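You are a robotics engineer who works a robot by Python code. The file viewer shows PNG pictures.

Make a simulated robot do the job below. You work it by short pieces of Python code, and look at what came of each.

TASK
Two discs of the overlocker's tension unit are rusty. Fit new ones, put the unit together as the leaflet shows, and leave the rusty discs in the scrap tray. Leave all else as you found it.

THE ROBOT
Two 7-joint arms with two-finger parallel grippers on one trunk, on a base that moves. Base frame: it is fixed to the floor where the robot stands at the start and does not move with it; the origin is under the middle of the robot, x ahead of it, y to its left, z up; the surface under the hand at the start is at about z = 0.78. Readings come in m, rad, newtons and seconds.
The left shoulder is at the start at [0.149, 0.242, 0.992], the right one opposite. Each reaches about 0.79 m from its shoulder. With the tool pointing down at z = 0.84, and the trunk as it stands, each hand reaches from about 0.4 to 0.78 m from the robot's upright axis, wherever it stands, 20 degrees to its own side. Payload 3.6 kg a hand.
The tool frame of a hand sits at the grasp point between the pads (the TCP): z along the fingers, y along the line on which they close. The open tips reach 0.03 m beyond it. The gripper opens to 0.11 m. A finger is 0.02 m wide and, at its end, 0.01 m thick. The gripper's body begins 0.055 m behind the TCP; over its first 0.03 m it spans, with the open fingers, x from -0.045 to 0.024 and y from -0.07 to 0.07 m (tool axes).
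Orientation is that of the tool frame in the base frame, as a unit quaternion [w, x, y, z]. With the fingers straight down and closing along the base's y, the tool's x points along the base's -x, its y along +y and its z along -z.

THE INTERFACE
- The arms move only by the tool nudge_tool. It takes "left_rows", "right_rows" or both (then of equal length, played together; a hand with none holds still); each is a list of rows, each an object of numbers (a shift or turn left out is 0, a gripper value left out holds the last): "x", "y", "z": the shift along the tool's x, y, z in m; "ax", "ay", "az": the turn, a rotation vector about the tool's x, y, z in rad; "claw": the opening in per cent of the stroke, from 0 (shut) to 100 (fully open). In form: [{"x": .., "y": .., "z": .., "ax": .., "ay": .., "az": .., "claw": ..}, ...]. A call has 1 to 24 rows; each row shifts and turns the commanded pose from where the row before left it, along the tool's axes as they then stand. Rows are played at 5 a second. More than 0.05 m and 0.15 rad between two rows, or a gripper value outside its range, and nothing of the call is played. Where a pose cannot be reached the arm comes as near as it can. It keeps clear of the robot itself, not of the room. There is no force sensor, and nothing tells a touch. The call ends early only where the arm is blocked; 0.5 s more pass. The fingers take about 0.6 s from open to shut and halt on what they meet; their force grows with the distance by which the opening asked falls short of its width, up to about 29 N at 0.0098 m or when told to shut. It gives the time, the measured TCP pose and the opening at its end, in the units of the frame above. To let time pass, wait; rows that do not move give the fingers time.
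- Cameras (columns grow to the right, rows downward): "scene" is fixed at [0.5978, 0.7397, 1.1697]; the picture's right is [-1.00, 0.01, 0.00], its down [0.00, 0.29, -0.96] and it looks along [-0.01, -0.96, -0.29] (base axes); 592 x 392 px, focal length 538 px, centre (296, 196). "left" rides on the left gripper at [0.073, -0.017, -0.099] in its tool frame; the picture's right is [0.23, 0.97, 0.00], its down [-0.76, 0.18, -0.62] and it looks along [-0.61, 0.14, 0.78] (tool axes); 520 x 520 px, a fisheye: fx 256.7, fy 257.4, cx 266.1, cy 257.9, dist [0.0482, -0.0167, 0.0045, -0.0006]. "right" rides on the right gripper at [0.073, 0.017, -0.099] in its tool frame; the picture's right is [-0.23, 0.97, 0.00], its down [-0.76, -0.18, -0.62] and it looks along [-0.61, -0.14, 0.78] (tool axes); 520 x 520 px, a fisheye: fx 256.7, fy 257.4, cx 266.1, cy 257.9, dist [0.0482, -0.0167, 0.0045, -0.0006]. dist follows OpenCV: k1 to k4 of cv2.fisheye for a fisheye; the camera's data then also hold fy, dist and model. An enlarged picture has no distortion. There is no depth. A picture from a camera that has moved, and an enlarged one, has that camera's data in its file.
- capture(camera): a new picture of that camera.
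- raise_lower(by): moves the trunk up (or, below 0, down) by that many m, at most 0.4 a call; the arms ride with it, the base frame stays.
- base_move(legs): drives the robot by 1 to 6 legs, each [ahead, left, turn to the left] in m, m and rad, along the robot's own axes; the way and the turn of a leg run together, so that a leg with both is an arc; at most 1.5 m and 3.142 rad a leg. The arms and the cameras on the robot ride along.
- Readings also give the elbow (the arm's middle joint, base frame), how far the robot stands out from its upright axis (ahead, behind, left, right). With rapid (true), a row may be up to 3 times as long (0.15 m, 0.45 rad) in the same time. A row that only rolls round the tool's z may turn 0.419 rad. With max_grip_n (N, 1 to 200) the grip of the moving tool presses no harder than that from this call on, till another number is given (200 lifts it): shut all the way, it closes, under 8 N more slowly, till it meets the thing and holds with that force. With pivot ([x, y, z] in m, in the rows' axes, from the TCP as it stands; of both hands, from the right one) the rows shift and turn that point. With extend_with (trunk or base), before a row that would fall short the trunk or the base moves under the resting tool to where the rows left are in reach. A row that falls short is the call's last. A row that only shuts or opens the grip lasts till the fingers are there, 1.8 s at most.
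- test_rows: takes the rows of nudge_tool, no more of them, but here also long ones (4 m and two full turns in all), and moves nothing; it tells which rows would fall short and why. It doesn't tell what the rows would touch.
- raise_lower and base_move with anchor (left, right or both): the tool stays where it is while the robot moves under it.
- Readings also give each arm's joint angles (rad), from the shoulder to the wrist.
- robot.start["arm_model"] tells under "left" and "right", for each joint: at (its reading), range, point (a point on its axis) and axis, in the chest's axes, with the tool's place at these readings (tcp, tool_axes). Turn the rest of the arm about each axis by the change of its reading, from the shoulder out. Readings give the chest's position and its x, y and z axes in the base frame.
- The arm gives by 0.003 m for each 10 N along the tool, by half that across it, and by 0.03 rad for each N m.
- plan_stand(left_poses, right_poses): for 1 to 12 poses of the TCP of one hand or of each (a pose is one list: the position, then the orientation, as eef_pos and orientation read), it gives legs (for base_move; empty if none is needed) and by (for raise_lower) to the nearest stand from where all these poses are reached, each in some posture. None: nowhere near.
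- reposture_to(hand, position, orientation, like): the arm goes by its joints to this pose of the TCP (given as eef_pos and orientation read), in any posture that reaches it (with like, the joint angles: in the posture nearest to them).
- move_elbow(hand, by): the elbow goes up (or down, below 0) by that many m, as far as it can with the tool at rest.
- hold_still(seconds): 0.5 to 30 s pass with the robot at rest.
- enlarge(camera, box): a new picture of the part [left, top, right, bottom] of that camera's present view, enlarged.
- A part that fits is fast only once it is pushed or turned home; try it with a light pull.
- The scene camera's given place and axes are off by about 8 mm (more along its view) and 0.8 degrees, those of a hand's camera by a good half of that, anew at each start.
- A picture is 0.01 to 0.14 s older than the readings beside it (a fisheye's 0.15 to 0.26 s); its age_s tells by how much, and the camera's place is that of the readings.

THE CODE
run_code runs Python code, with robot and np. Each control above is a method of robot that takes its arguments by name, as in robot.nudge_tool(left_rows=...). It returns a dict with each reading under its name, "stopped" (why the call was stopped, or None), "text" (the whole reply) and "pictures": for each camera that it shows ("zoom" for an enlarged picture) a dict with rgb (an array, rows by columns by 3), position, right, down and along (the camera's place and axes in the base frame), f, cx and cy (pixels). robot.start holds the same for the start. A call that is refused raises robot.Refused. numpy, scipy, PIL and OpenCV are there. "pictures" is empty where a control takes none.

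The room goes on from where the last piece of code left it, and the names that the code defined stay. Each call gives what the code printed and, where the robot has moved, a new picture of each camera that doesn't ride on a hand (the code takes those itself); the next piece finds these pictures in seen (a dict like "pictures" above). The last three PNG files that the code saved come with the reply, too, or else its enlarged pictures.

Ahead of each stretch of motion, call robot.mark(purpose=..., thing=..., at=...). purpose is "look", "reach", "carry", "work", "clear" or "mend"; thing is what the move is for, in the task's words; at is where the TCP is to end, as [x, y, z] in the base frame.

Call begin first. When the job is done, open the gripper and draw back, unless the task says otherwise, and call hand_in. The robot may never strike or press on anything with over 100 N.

Request:
begin()

```text
The code runs in /workdir/runs/start0.
t: 0.0
left_eef_pos: [0.5168, 0.2669, 1.007]
left_orientation: [-0.001, -0.001, 1.0, 0.0]
left_gripper_width: 0.11
left_joint angles: [2.569, 0.902, -1.73, 1.787, 2.859, -2.288, 1.744]
left_elbow: [0.3253, 0.4704, 1.1166]
right_eef_pos: [0.4488, -0.1661, 1.0659]
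right_orientation: [-0.002, 0.0, 1.0, 0.0]
right_gripper_width: 0.1099
right_joint angles: [2.677, 0.693, -1.59, 1.857, -1.73, 2.306, -2.737]
right_elbow: [0.3402, -0.42, 1.1675]
trunk travel left (down, up): [-0.113, 0.65]
robot x, y, heading: [0.0007, 0.0014, 0.005]
stands out: [0.571, 0.27, 0.539, 0.481]
chest position: [0.1314, -0.0004, 0.9989]
chest axes: [[0.9322, 0.0, -0.3618], [0.0, 1.0, 0.0], [0.3618, 0.0, 0.9322]]
at 0 s; pictures: scene
```

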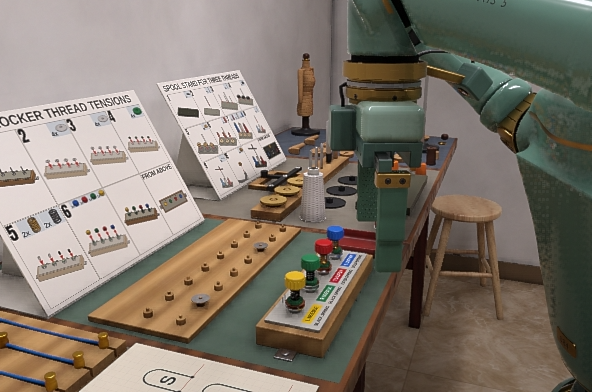

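```python
import numpy as np, cv2
from PIL import Image
print(robot.start.keys())
print(robot.start['arm_model'])
def save(p,name,scale=1):
    im=Image.fromarray(p['rgb'])
    if scale!=1: im=im.resize((int(im.width*scale),int(im.height*scale)),Image.LANCZOS)
    im.save(name)
L=robot.capture(camera='left'); R=robot.capture(camera='right')
print(L['text']);print({k:v for k,v in L['pictures']['left'].items() if k!='rgb'})
save(L['pictures']['left'],'l.png',2); save(R['pictures']['right'],'r.png',2)
z=robot.enlarge(camera='scene',box=[0,80,210,320])
print(z['text']);print({k:(v if k!='rgb' else v.shape) for k,v in z['pictures']['zoom'].items()})
save(z['pictures']['zoom'],'z.png')
```

```text
dict_keys(['stopped', 'text', 't', 'left_eef_pos', 'left_orientation', 'left_gripper_width', 'left_joint angles', 'left_elbow', 'right_eef_pos', 'right_orientation', 'right_gripper_width', 'right_joint angles', 'right_elbow', 'trunk travel left (down, up)', 'robot x, y, heading', 'stands out', 'chest position', 'chest axes', 'pictures', 'arm_model'])
{'left': {'at': [2.5693, 0.90303, -1.72927, 1.78634, 2.85902, -2.28882, 1.74323], 'range': [[-1.15192, 2.96706], [-0.40143, 2.56563], [-2.56563, 2.56563], [0.03491, 2.51327], [-2.86234, 2.86234], [-2.86234, 2.86234], [-3.00197, 3.00197]], 'point': [[0.0192, 0.1736, 0.0001], [0.0192, 0.2417, 0.0001], [0.0506, 0.3152, 0.0488], [0.1398, 0.4688, 0.1791], [0.1959, 0.4169, 0.2382], [0.2875, 0.267, 0.3248], [0.3074, 0.267, 0.2735]], 'axis': [[0.0, -1.0, 0.0], [-0.841, 0.0, 0.541], [-0.335, -0.7852, -0.5208], [0.7634, 0.0978, -0.6385], [-0.4679, 0.7652, -0.4422], [-0.9763, 0.1478, 0.1578], [-0.3616, -0.0001, 0.9323]], 'slides': [False, False, False, False, False, False, False], 'tcp': [0.3563, 0.267, 0.1477], 'tool_axes': [[-0.9323, -0.0009, -0.3616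], [-0.0009, 1.0, -0.0003], [0.3616, 0.0001, -0.9323]]}, 'right': {'at': [2.67768, 0.69359, -1.58982, 1.85703, -1.72927, 2.30645, -2.73737], 'range': [[-1.15192, 2.96706], [-0.40143, 2.56563], [-2.56563, 2.56563], [0.03491, 2.51327], [-2.86234, 2.86234], [-2.86234, 2.86234], [-3.00197, 3.00197]], 'point': [[0.0192, -0.1737, 0.0001], [0.0192, -0.2418, 0.0001], [0.0514, -0.3016, 0.0645], [0.1352, -0.4188, 0.2311], [0.1651, -0.3458, 0.2869], [0.203, -0.166, 0.3547], [0.2229, -0.166, 0.3034]], 'axis': [[0.0, -1.0, 0.0], [0.8946, 0.0, -0.4468], [0.3436, -0.6393, 0.6879], [-0.889, 0.0147, 0.4576], [0.1934, 0.918, 0.3462], [-0.1368, 0.796, -0.5896], [0.3616, -0.0002, -0.9323]], 'slides': [False, False, False, False, False, False, False], 'tcp': [0.2717, -0.166, 0.1776], 'tool_axes': [[-0.9323, -0.0002, -0.3616], [-0.0001, 1.0, -0.0002], [0.3616, -0.0002, -0.9323]]}}
taken
{'position': array([0.4448, 0.2498, 1.1048]), 'right': array([-2.293e-01,  9.733e-01,  4.000e-04]), 'down': array([0.7621, 0.1792, 0.6221]), 'along': array([ 0.6054,  0.1429, -0.7829]), 'f': 256.7, 'cx': 266.1, 'cy': 257.9, 'fy': 257.4, 'dist': array([ 0.0482, -0.0167,  0.0045, -0.0006]), 'model': 'fisheye', 'age_s': 0.225}
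1.63 times; it has an f, cx and cy of its own
{'position': array([0.5978, 0.7397, 1.1697]), 'right': array([-1.    ,  0.0081,  0.    ]), 'down': array([ 0.0023,  0.2898, -0.9571]), 'along': array([-0.0077, -0.9571, -0.2898]), 'f': 879.6, 'cx': 483.5, 'cy': 189.5, 'age_s': 0.131, 'rgb': (392, 592, 3)}
at 0 s; pictures: l.png, r.png, z.png
```

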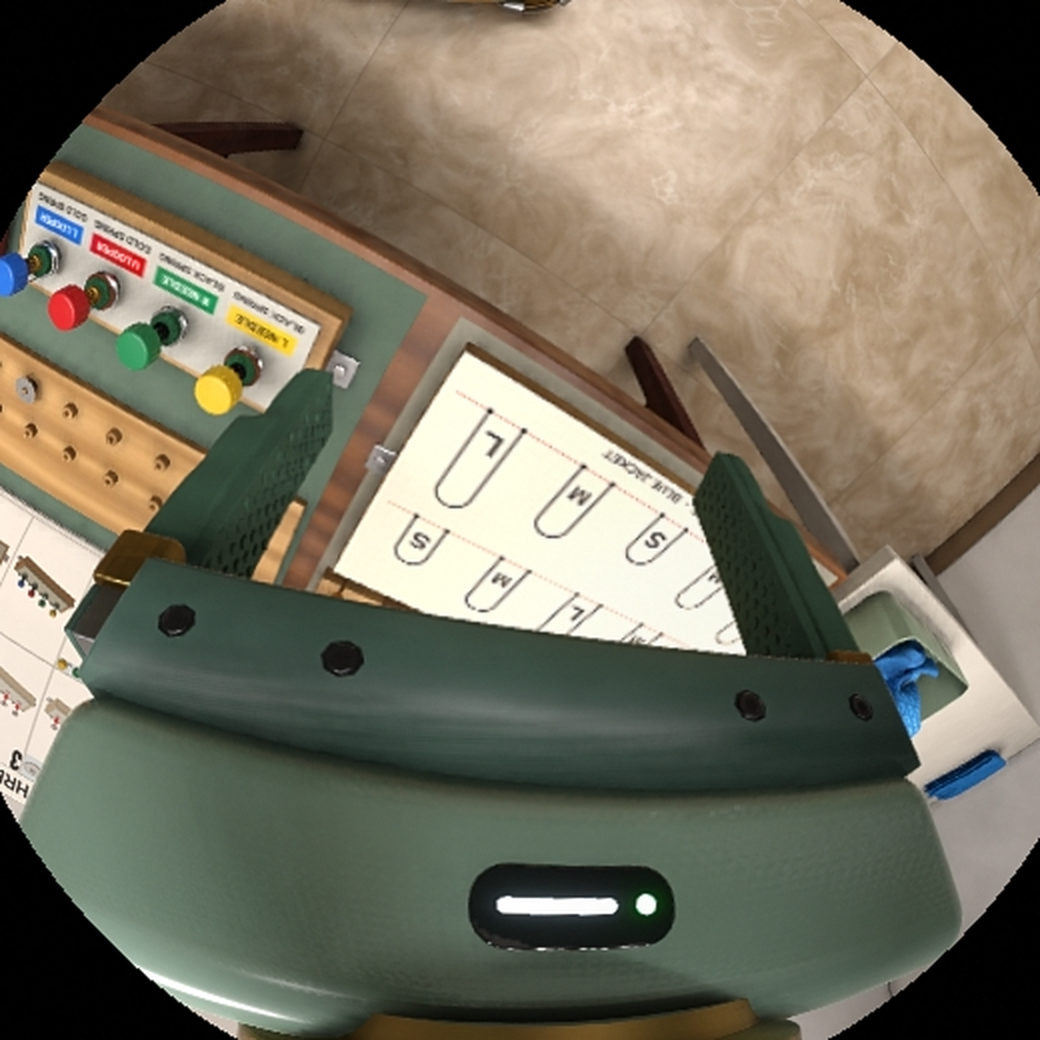

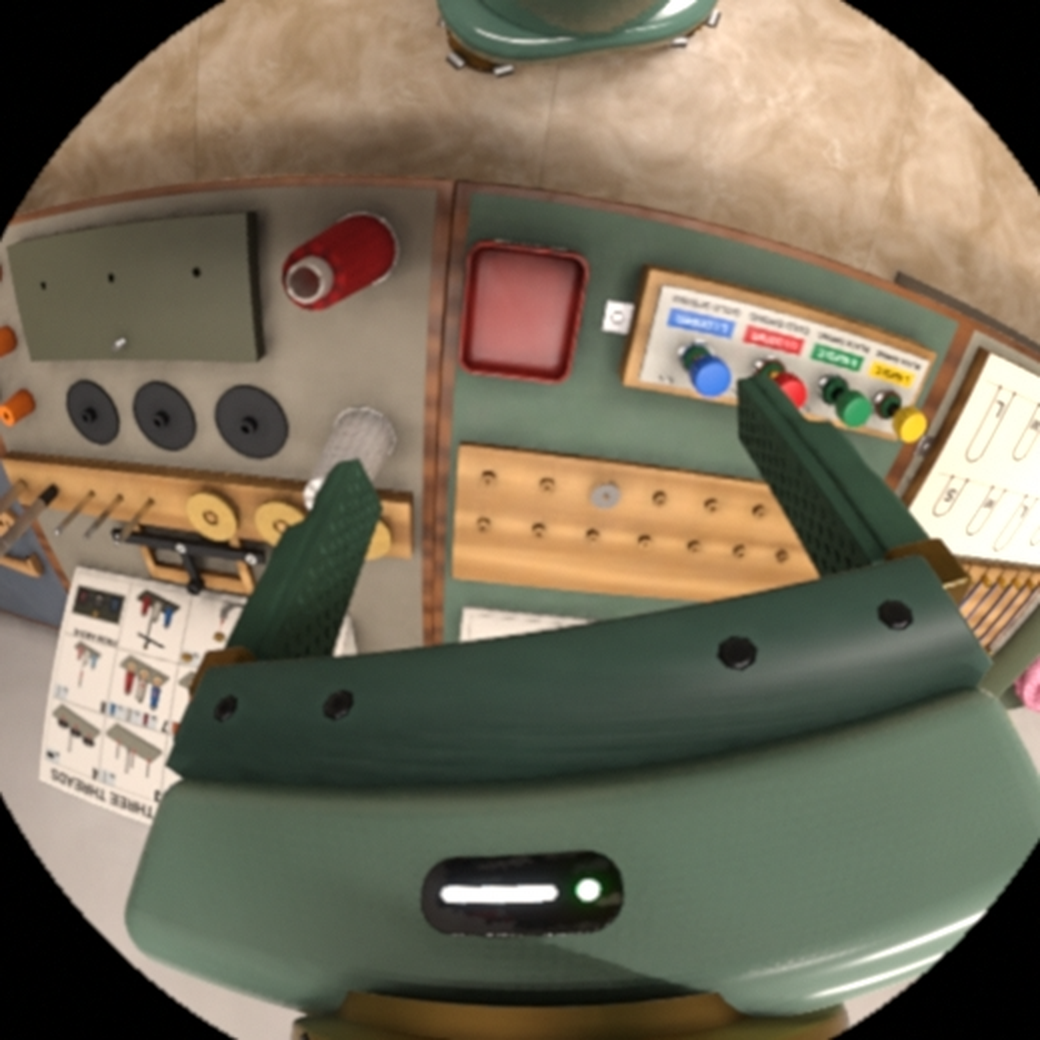

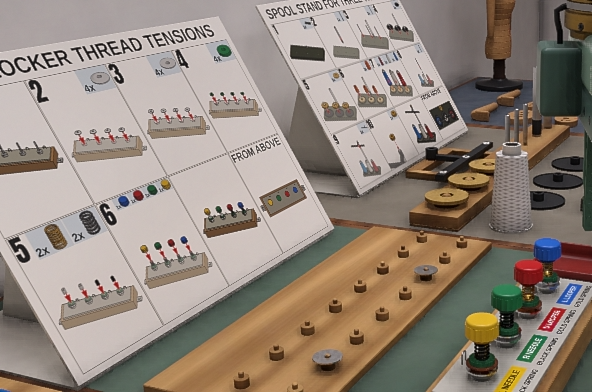

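```python
def zoom(cam,box,name,scale=1.7):
    z=robot.enlarge(camera=cam,box=box)['pictures']['zoom']; save(z,name,scale); return z
z1=zoom('scene',[0,100,100,190],'z1.png',2)
z2=zoom('scene',[70,95,170,170],'z2.png',2)
z3=zoom('scene',[0,190,130,290],'z3.png',2)
```

```text
at 0 s; pictures: z1.png, z2.png, z3.png
```

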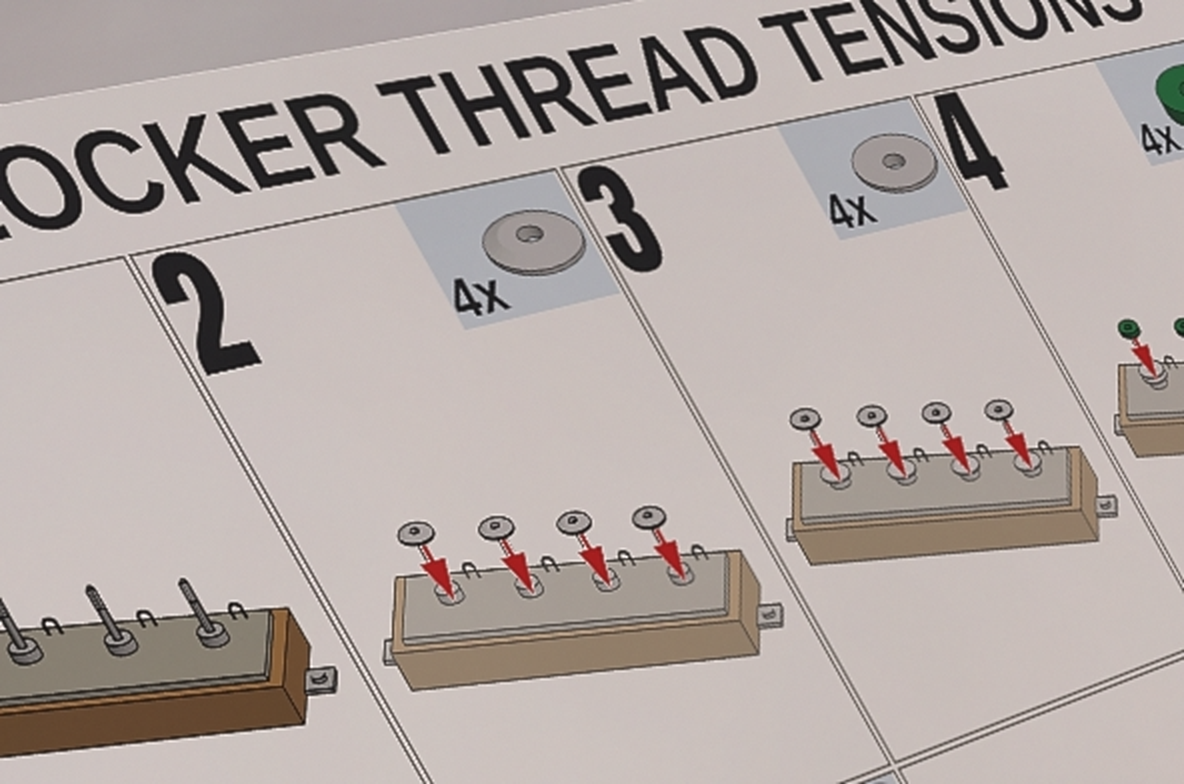

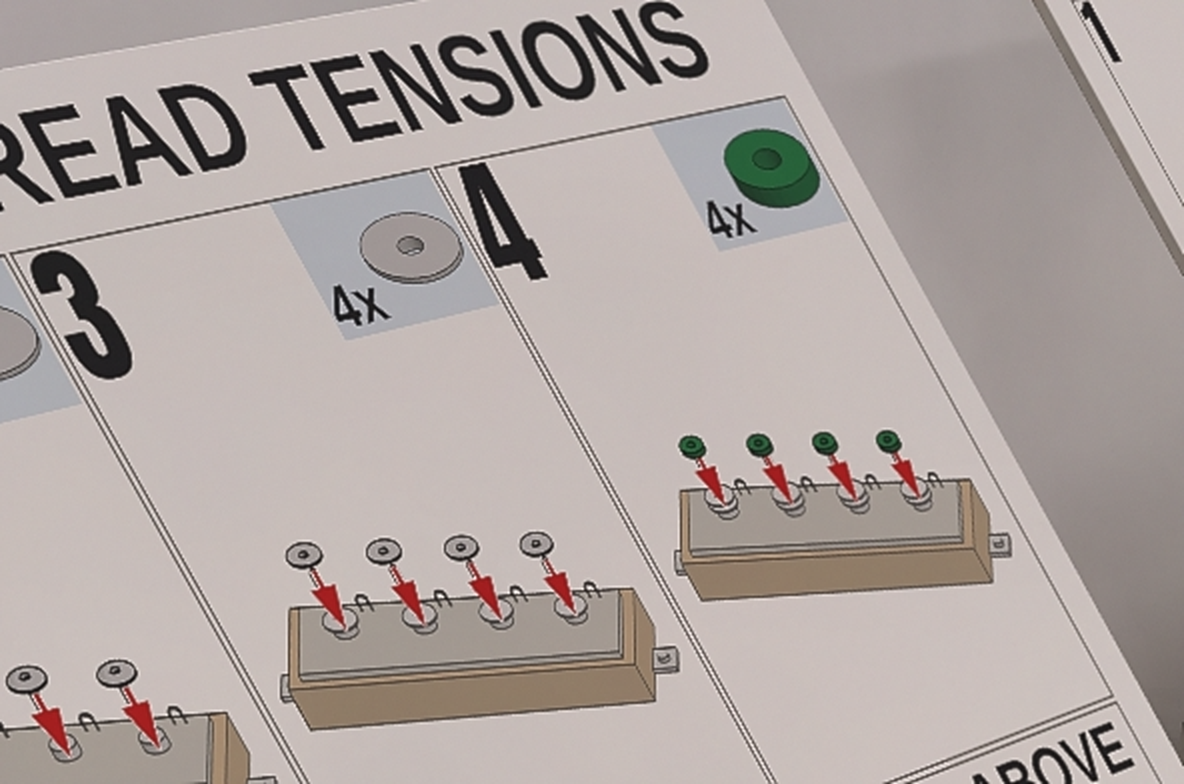

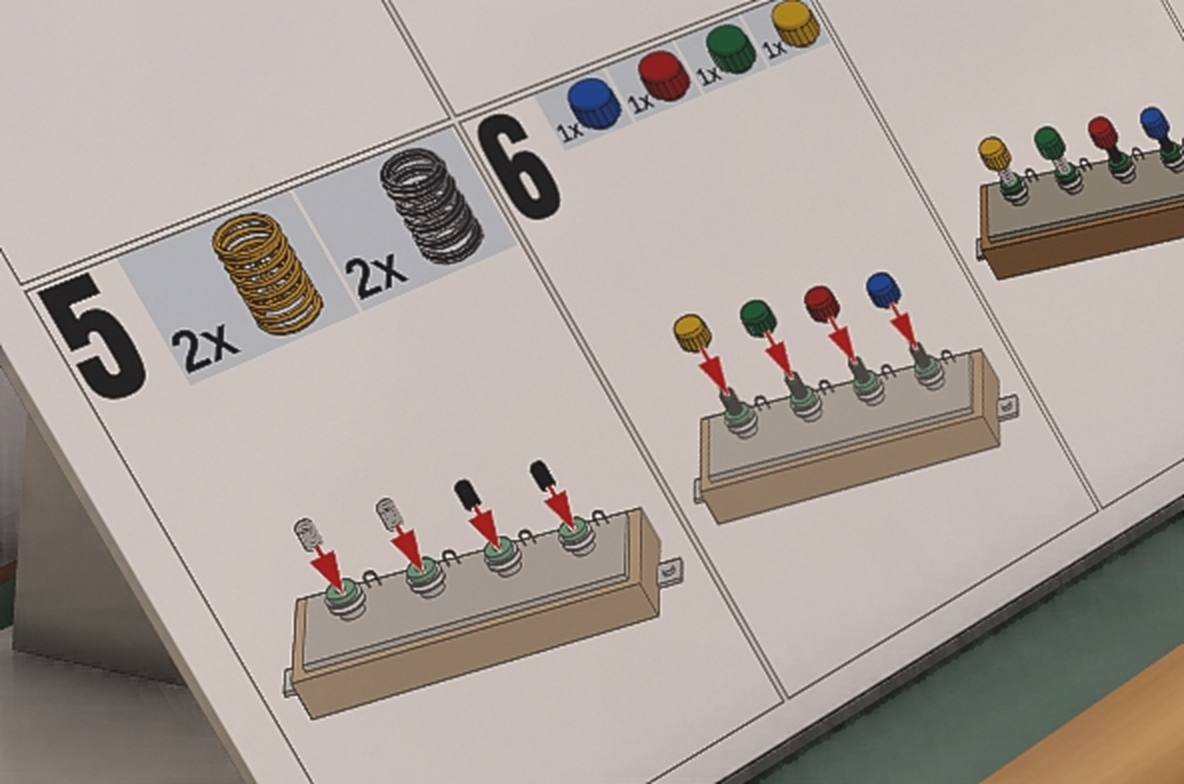

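```python
z1=zoom('scene',[260,255,350,325],'z1.png',2)
z2=zoom('scene',[290,220,380,285],'z2.png',2)
z3=zoom('scene',[100,165,200,250],'z3.png',2)
```

```text
at 0 s; pictures: z1.png, z2.png, z3.png
```

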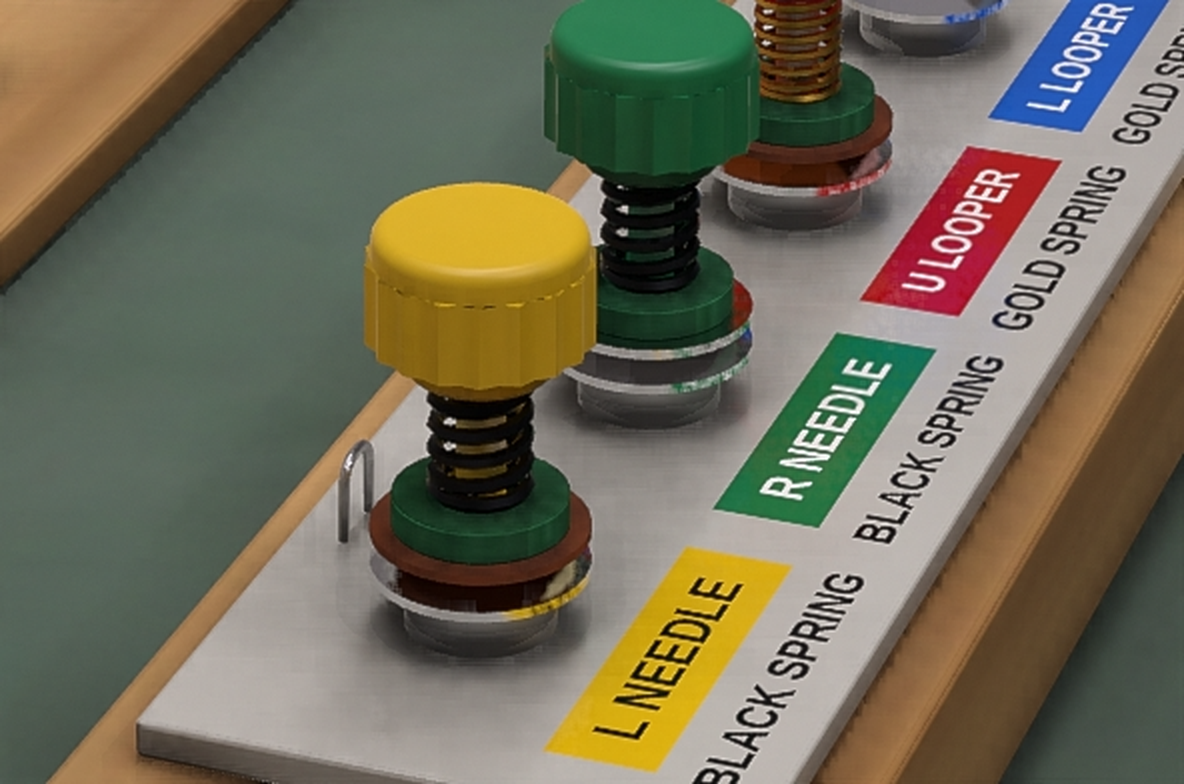

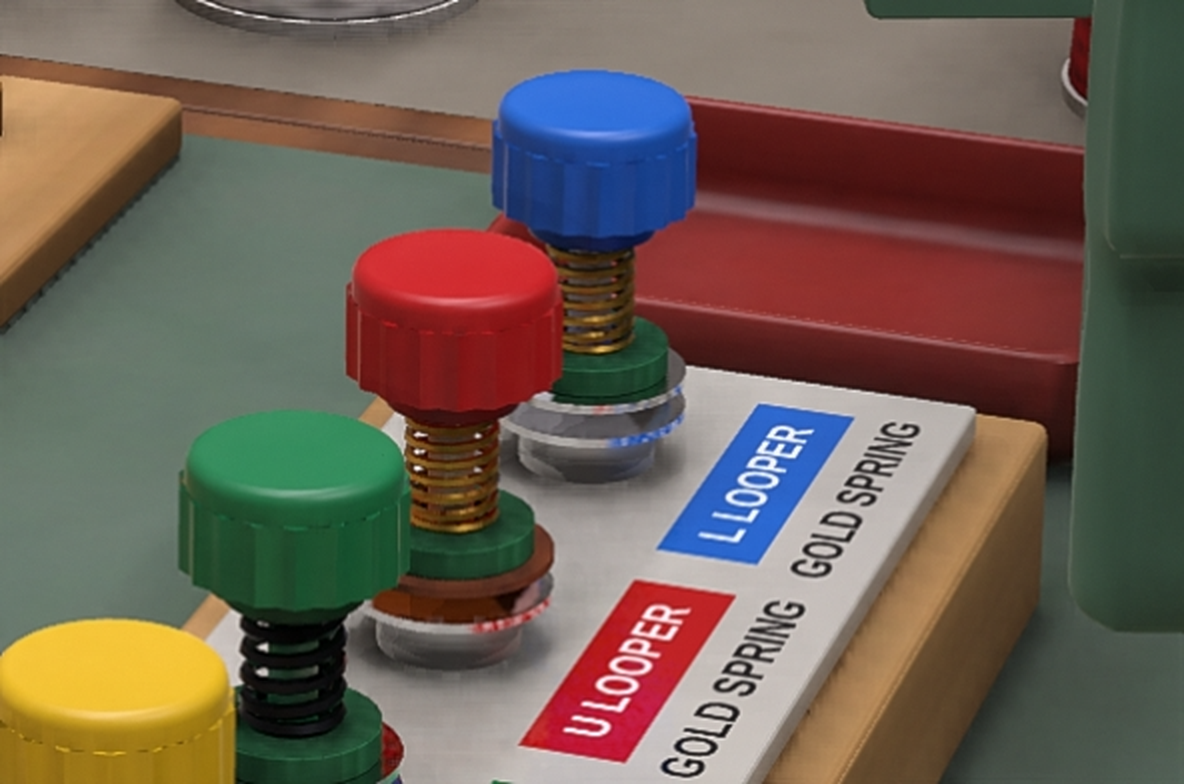

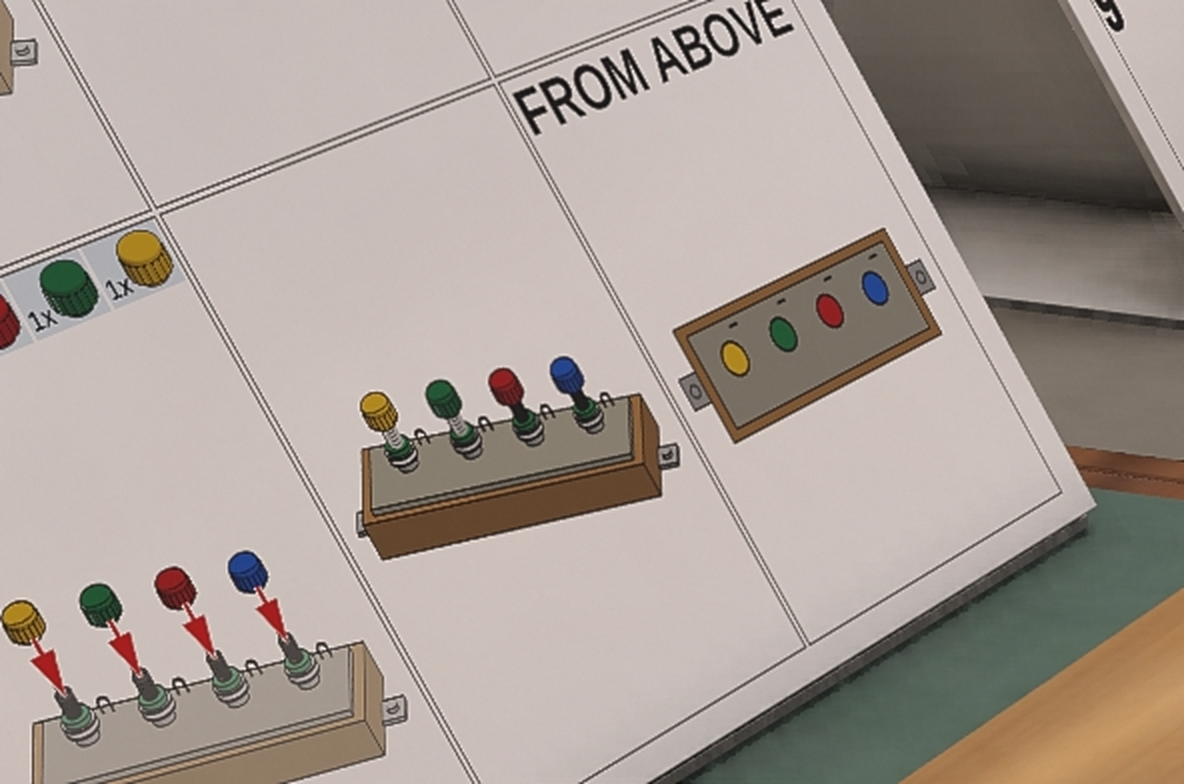

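```python
z1=zoom('scene',[175,283,225,316],'z1.png',2)
z2=zoom('scene',[236,230,286,263],'z2.png',2)
z3=zoom('scene',[45,108,115,140],'z3.png',2)
```

```text
at 0 s; pictures: z1.png, z2.png, z3.png
```

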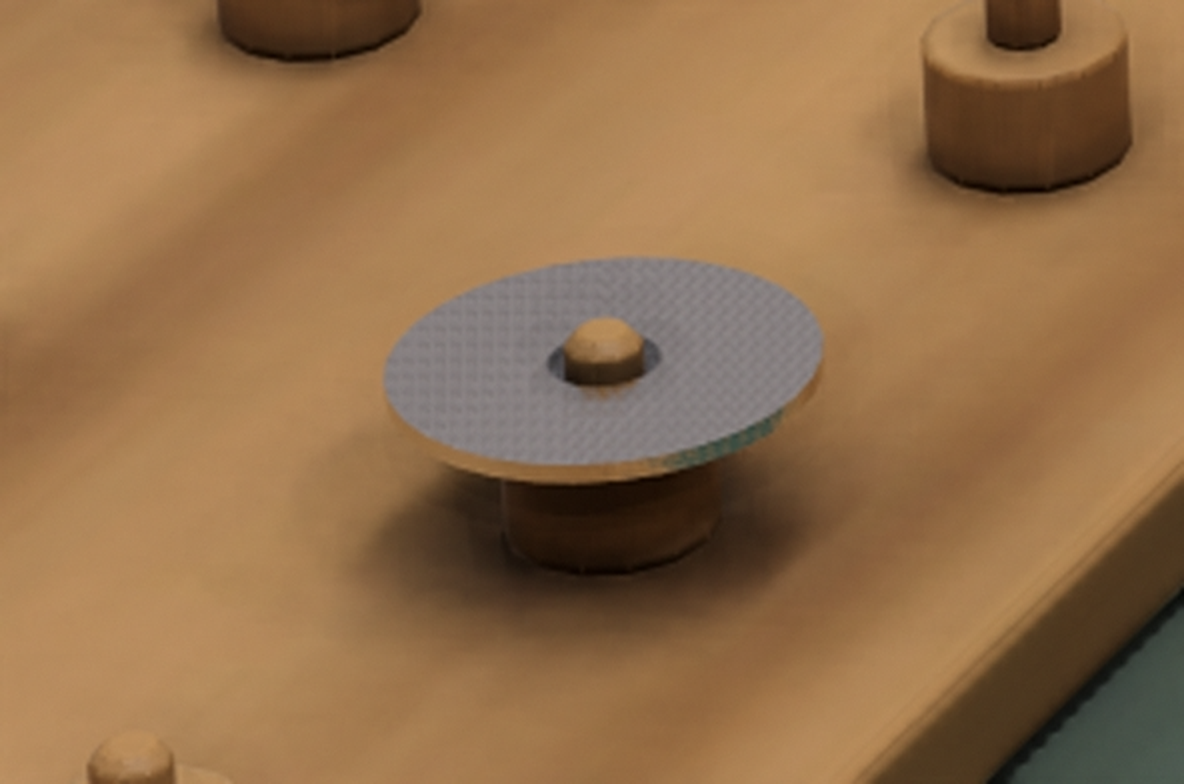

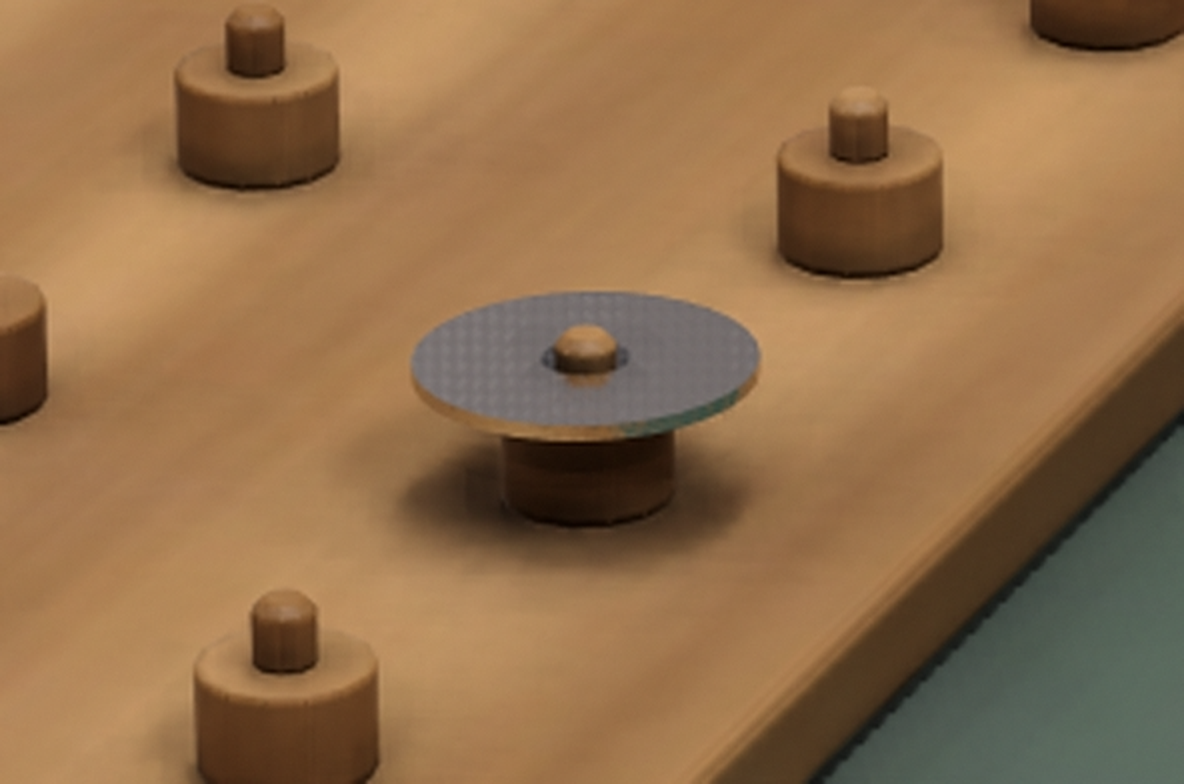

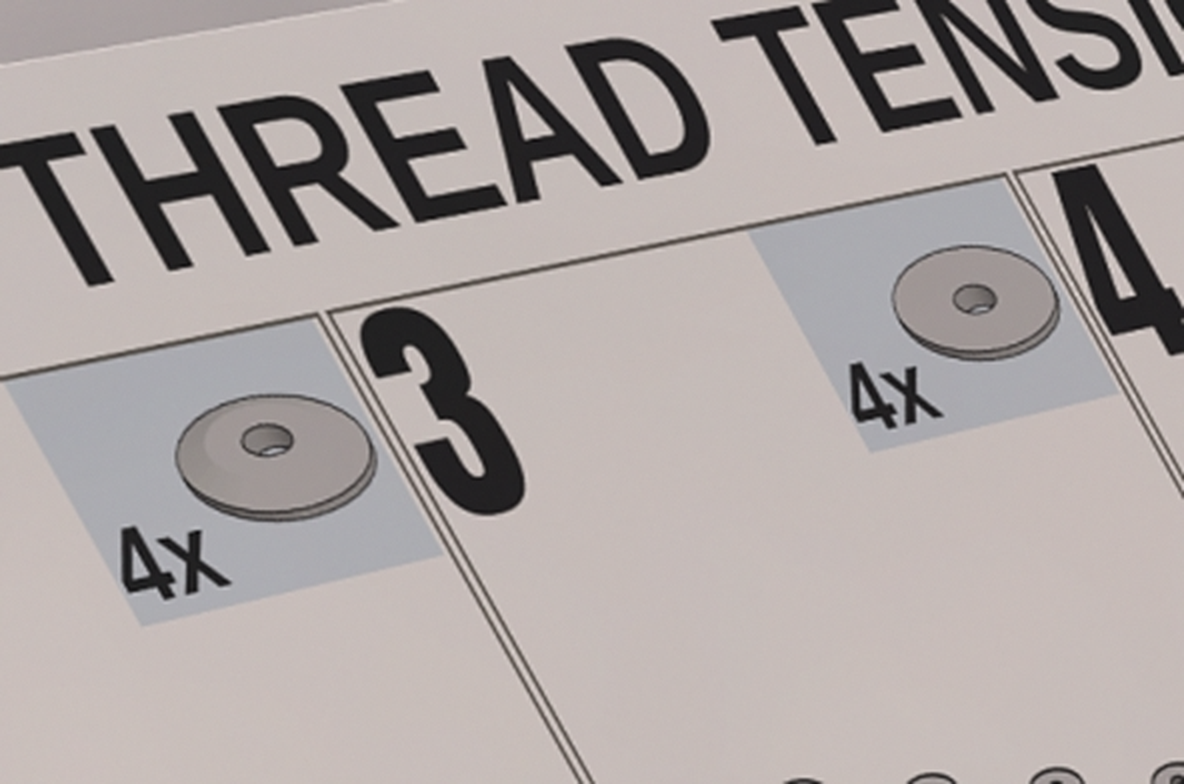

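```python
z1=zoom('scene',[268,268,324,318],'z1.png',2)
z2=zoom('scene',[298,236,354,280],'z2.png',2)
z3=zoom('scene',[28,240,90,285],'z3.png',2)
```

```text
at 0 s; pictures: z1.png, z2.png, z3.png
```

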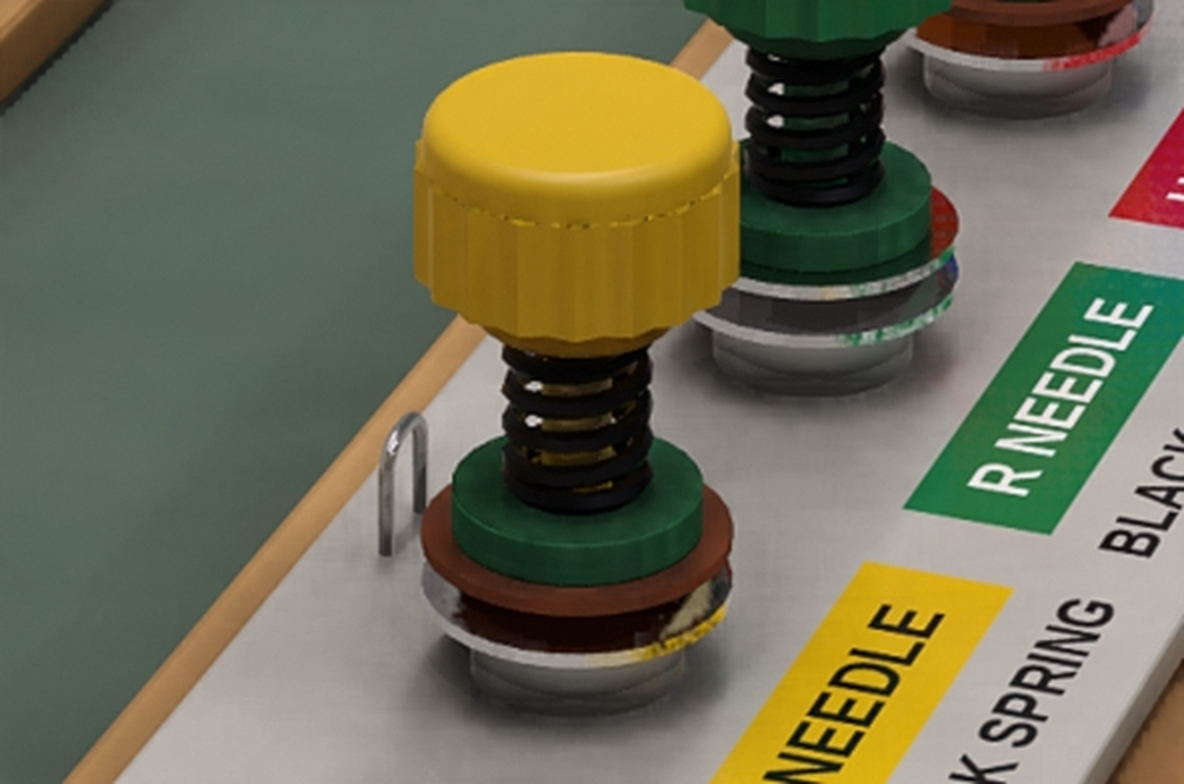

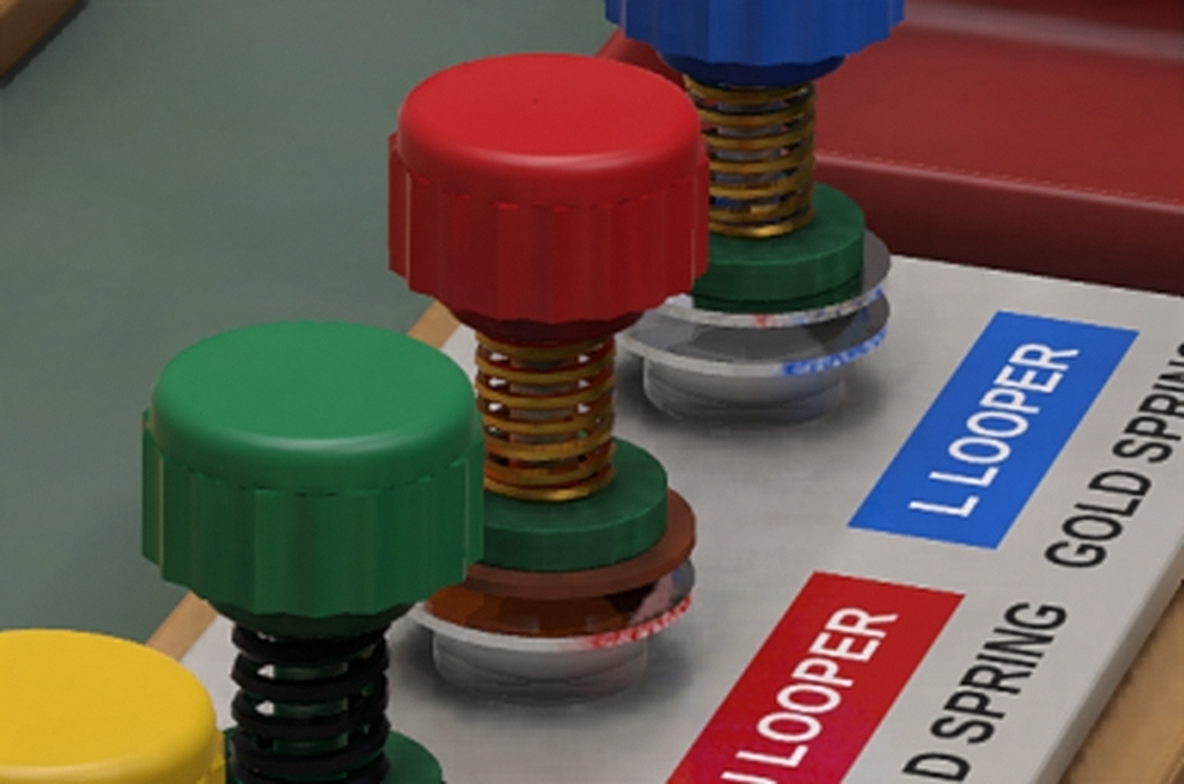

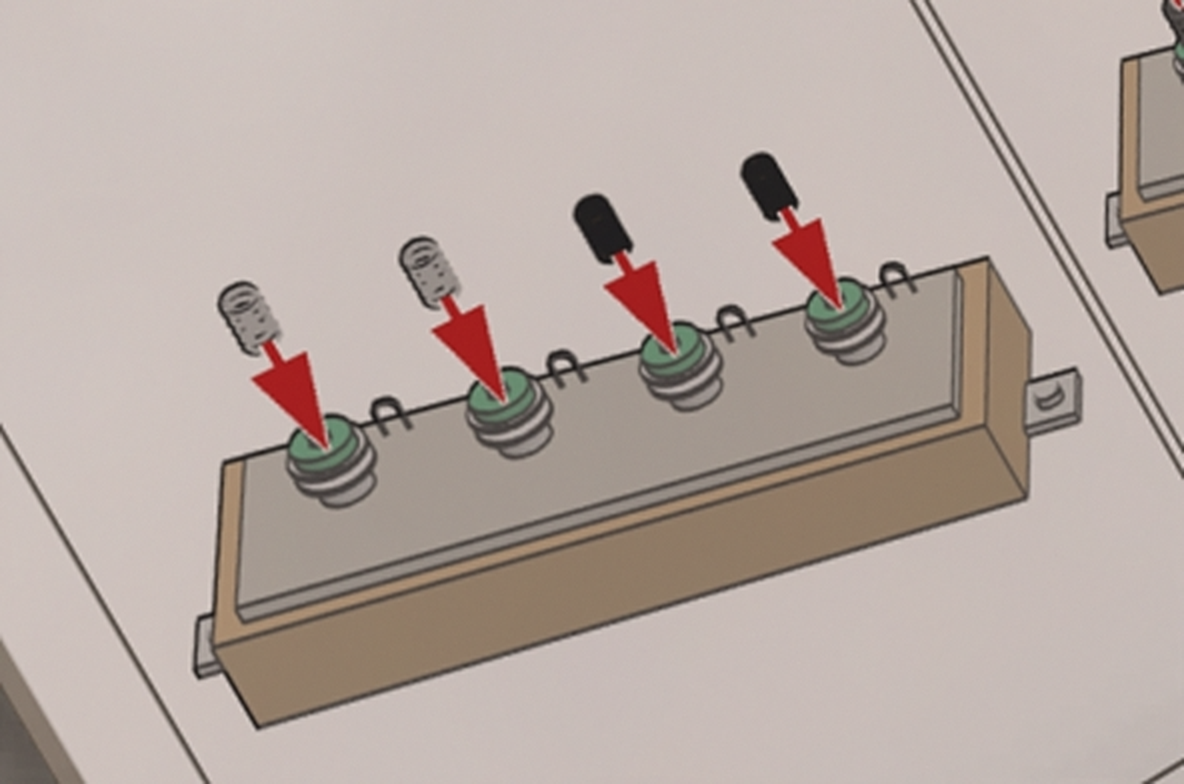

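```python
from scipy.spatial.transform import Rotation as Rot
import pickle
def q2R(q): return Rot.from_quat([q[1],q[2],q[3],q[0]]).as_matrix()
def R2q(R):
    q=Rot.from_matrix(R).as_quat(); return [q[3],q[0],q[1],q[2]]
zl=zoom('left',[0,90,180,230],'z1.png',2)
zr=zoom('right',[310,120,480,240],'z2.png',2)
zr2=zoom('right',[215,110,410,310],'z3.png',2)
for z in (zl,zr,zr2): print({k:(v if k!='rgb' else v.shape) for k,v in z.items()})
print(R['pictures']['right'].keys(), {k:(v if k!='rgb' else v.shape) for k,v in R['pictures']['right'].items()})
print(L.keys())
print(repr(robot.start['left_eef_pos']),repr(robot.start['left_orientation']))
```

```text
{'position': array([0.4448, 0.2498, 1.1048]), 'right': array([-2.293e-01,  9.733e-01,  4.000e-04]), 'down': array([0.7621, 0.1792, 0.6221]), 'along': array([ 0.6054,  0.1429, -0.7829]), 'f': 255.9, 'cx': 548.6, 'cy': 548.6, 'age_s': 0.225, 'rgb': (520, 520, 3)}
{'position': array([ 0.3752, -0.1498,  1.1663]), 'right': array([ 2.269e-01,  9.739e-01, -9.000e-04]), 'down': array([ 0.7622, -0.177 ,  0.6228]), 'along': array([ 0.6063, -0.142 , -0.7824]), 'f': 506.8, 'cx': -87.7, 'cy': 472.9, 'age_s': 0.175, 'rgb': (520, 520, 3)}
{'position': array([ 0.3752, -0.1498,  1.1663]), 'right': array([ 2.269e-01,  9.739e-01, -9.000e-04]), 'down': array([ 0.7622, -0.177 ,  0.6228]), 'along': array([ 0.6063, -0.142 , -0.7824]), 'f': 553.4, 'cx': 129.0, 'cy': 394.6, 'age_s': 0.175, 'rgb': (520, 520, 3)}
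dict_keys(['position', 'right', 'down', 'along', 'f', 'cx', 'cy', 'fy', 'dist', 'model', 'age_s', 'rgb']) {'position': array([ 0.3752, -0.1498,  1.1663]), 'right': array([ 2.269e-01,  9.739e-01, -9.000e-04]), 'down': array([ 0.7622, -0.177 ,  0.6228]), 'along': array([ 0.6063, -0.142 , -0.7824]), 'f': 256.7, 'cx': 266.1, 'cy': 257.9, 'fy': 257.4, 'dist': array([ 0.0482, -0.0167,  0.0045, -0.0006]), 'model': 'fisheye', 'age_s': 0.175, 'rgb': (520, 520, 3)}
dict_keys(['stopped', 'text', 'taken', 'pictures'])
[0.5168, 0.2669, 1.007] [-0.001, -0.001, 1.0, 0.0]
at 0 s; pictures: z1.png, z2.png, z3.png
```

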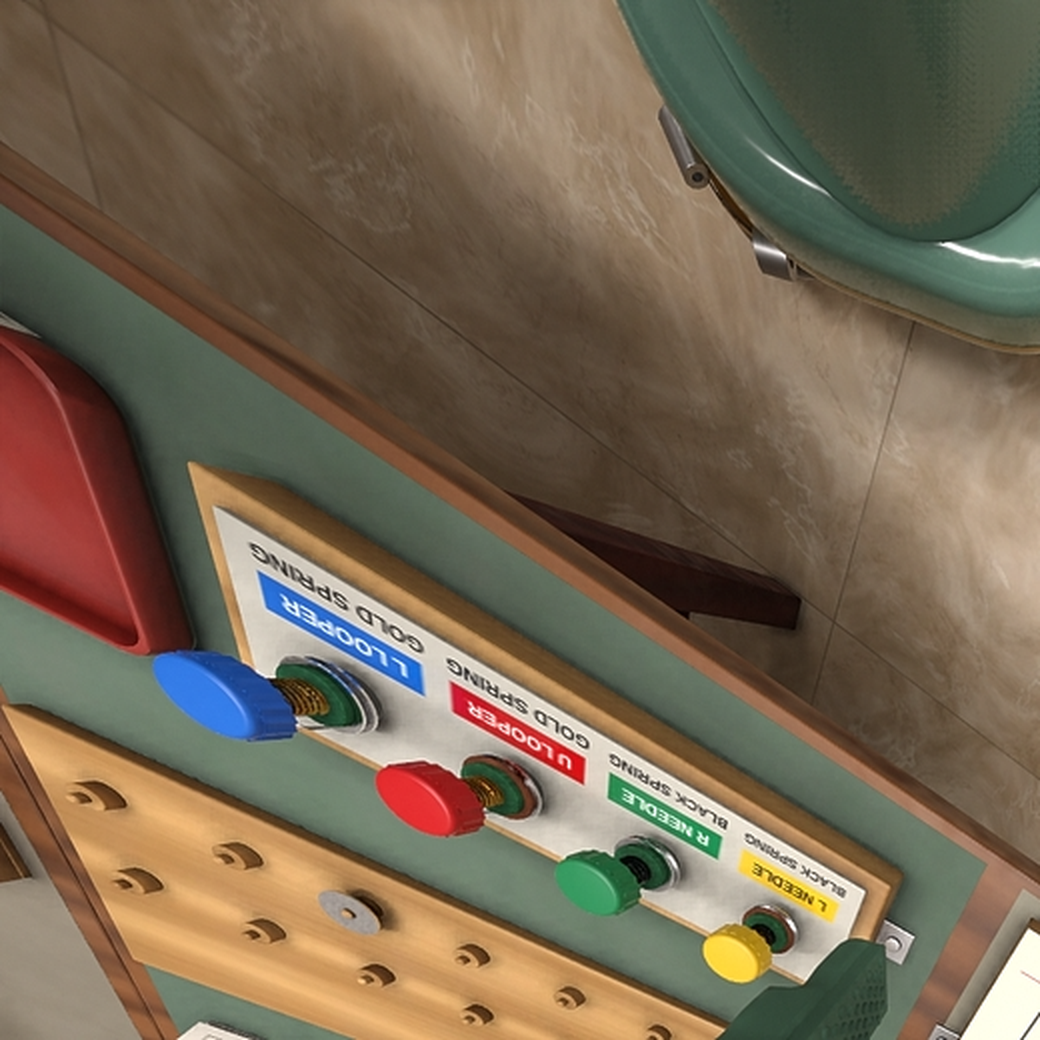

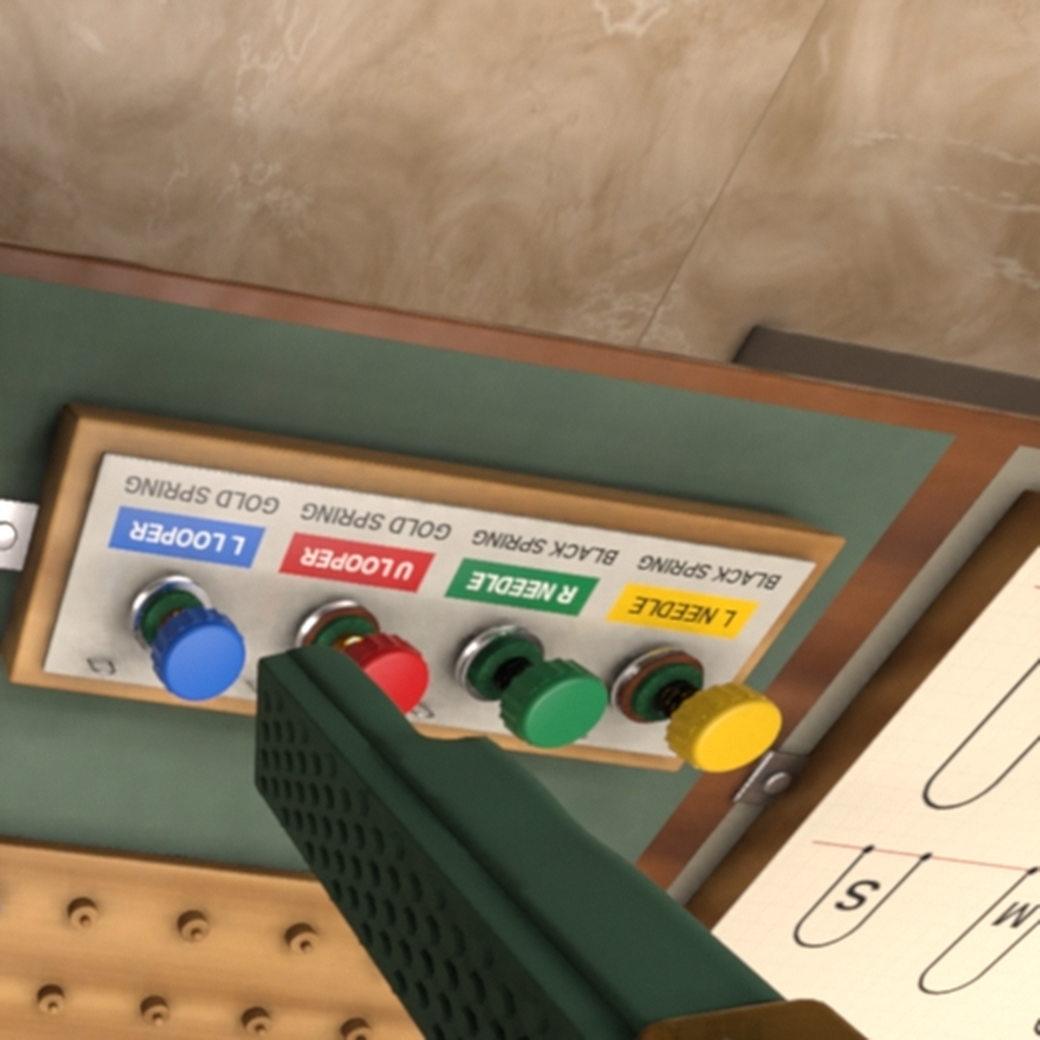

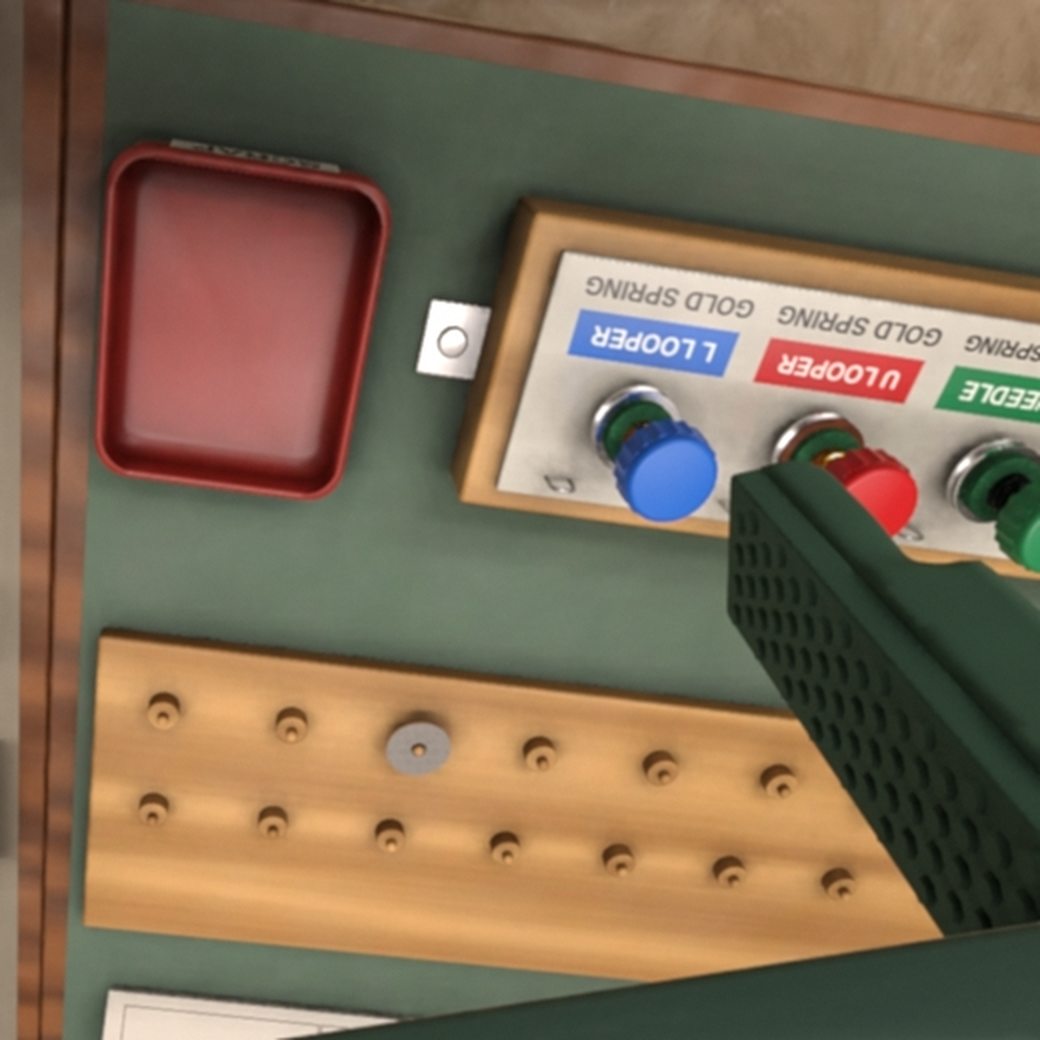

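```python
def ray(p,u,v):
    x=(u-p['cx'])/p['f']; y=(v-p['cy'])/p.get('fy',p['f'])
    if p.get('model')=='fisheye':
        td=np.hypot(x,y); t=td; k=p['dist']
        for _ in range(20): t=td/(1+k[0]*t**2+k[1]*t**4+k[2]*t**6+k[3]*t**8)
        d=np.array([np.sin(t)*x/td,np.sin(t)*y/td,np.cos(t)])
    else: d=np.array([x,y,1.]); d/=np.linalg.norm(d)
    M=np.array([p['right'],p['down'],p['along']]).T
    return np.array(p['position']),M@d
def tri(rays):
    A=np.zeros((3,3));b=np.zeros(3)
    for o,d in rays:
        d=d/np.linalg.norm(d);P=np.eye(3)-np.outer(d,d);A+=P;b+=P@o
    x=np.linalg.solve(A,b)
    return x,[round(1000*np.linalg.norm(np.cross(x-o,d/np.linalg.norm(d))),1) for o,d in rays]
S=robot.start['pictures']['scene']
np.set_printoptions(precision=4,suppress=True,linewidth=150)
for n,s,l,r in [('Y',(295,274.5),(733,955),(733,730)),('G',(310,257),(588,882),(553,706)),('R',(323.5,242),(412,800),None),('B',(335.5,229),(205,692),(200,657))]:
    rs=[ray(S,*s),ray(zl,l[0]/2,l[1]/2)]
    if r: rs.append(ray(zr,r[0]/2,r[1]/2))
    print(n,*tri(rs))
print('disc far',*tri([ray(S,260.7,245.3),ray(zl,347/2,913/2),ray(zr2,419/2,750/2)]))
s1=zoom('scene',[255,240,375,345],'z1.png',2)
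s2=zoom('scene',[130,265,240,335],'z2.png',2)
s3=zoom('scene',[200,215,310,285],'z3.png',2)
```

```text
Y [0.5884 0.0999 0.867 ] [np.float64(6.0), np.float64(4.4), np.float64(2.2)]
G [0.5669 0.0425 0.8664] [np.float64(6.2), np.float64(4.5), np.float64(2.0)]
R [ 0.5473 -0.0197  0.8642] [np.float64(3.8), np.float64(3.8)]
B [ 0.5234 -0.067   0.8681] [np.float64(5.2), np.float64(3.9), np.float64(1.4)]
disc far [ 0.648  -0.1488  0.8077] [np.float64(5.5), np.float64(5.7), np.float64(1.7)]
at 0 s; pictures: z1.png, z2.png, z3.png
```

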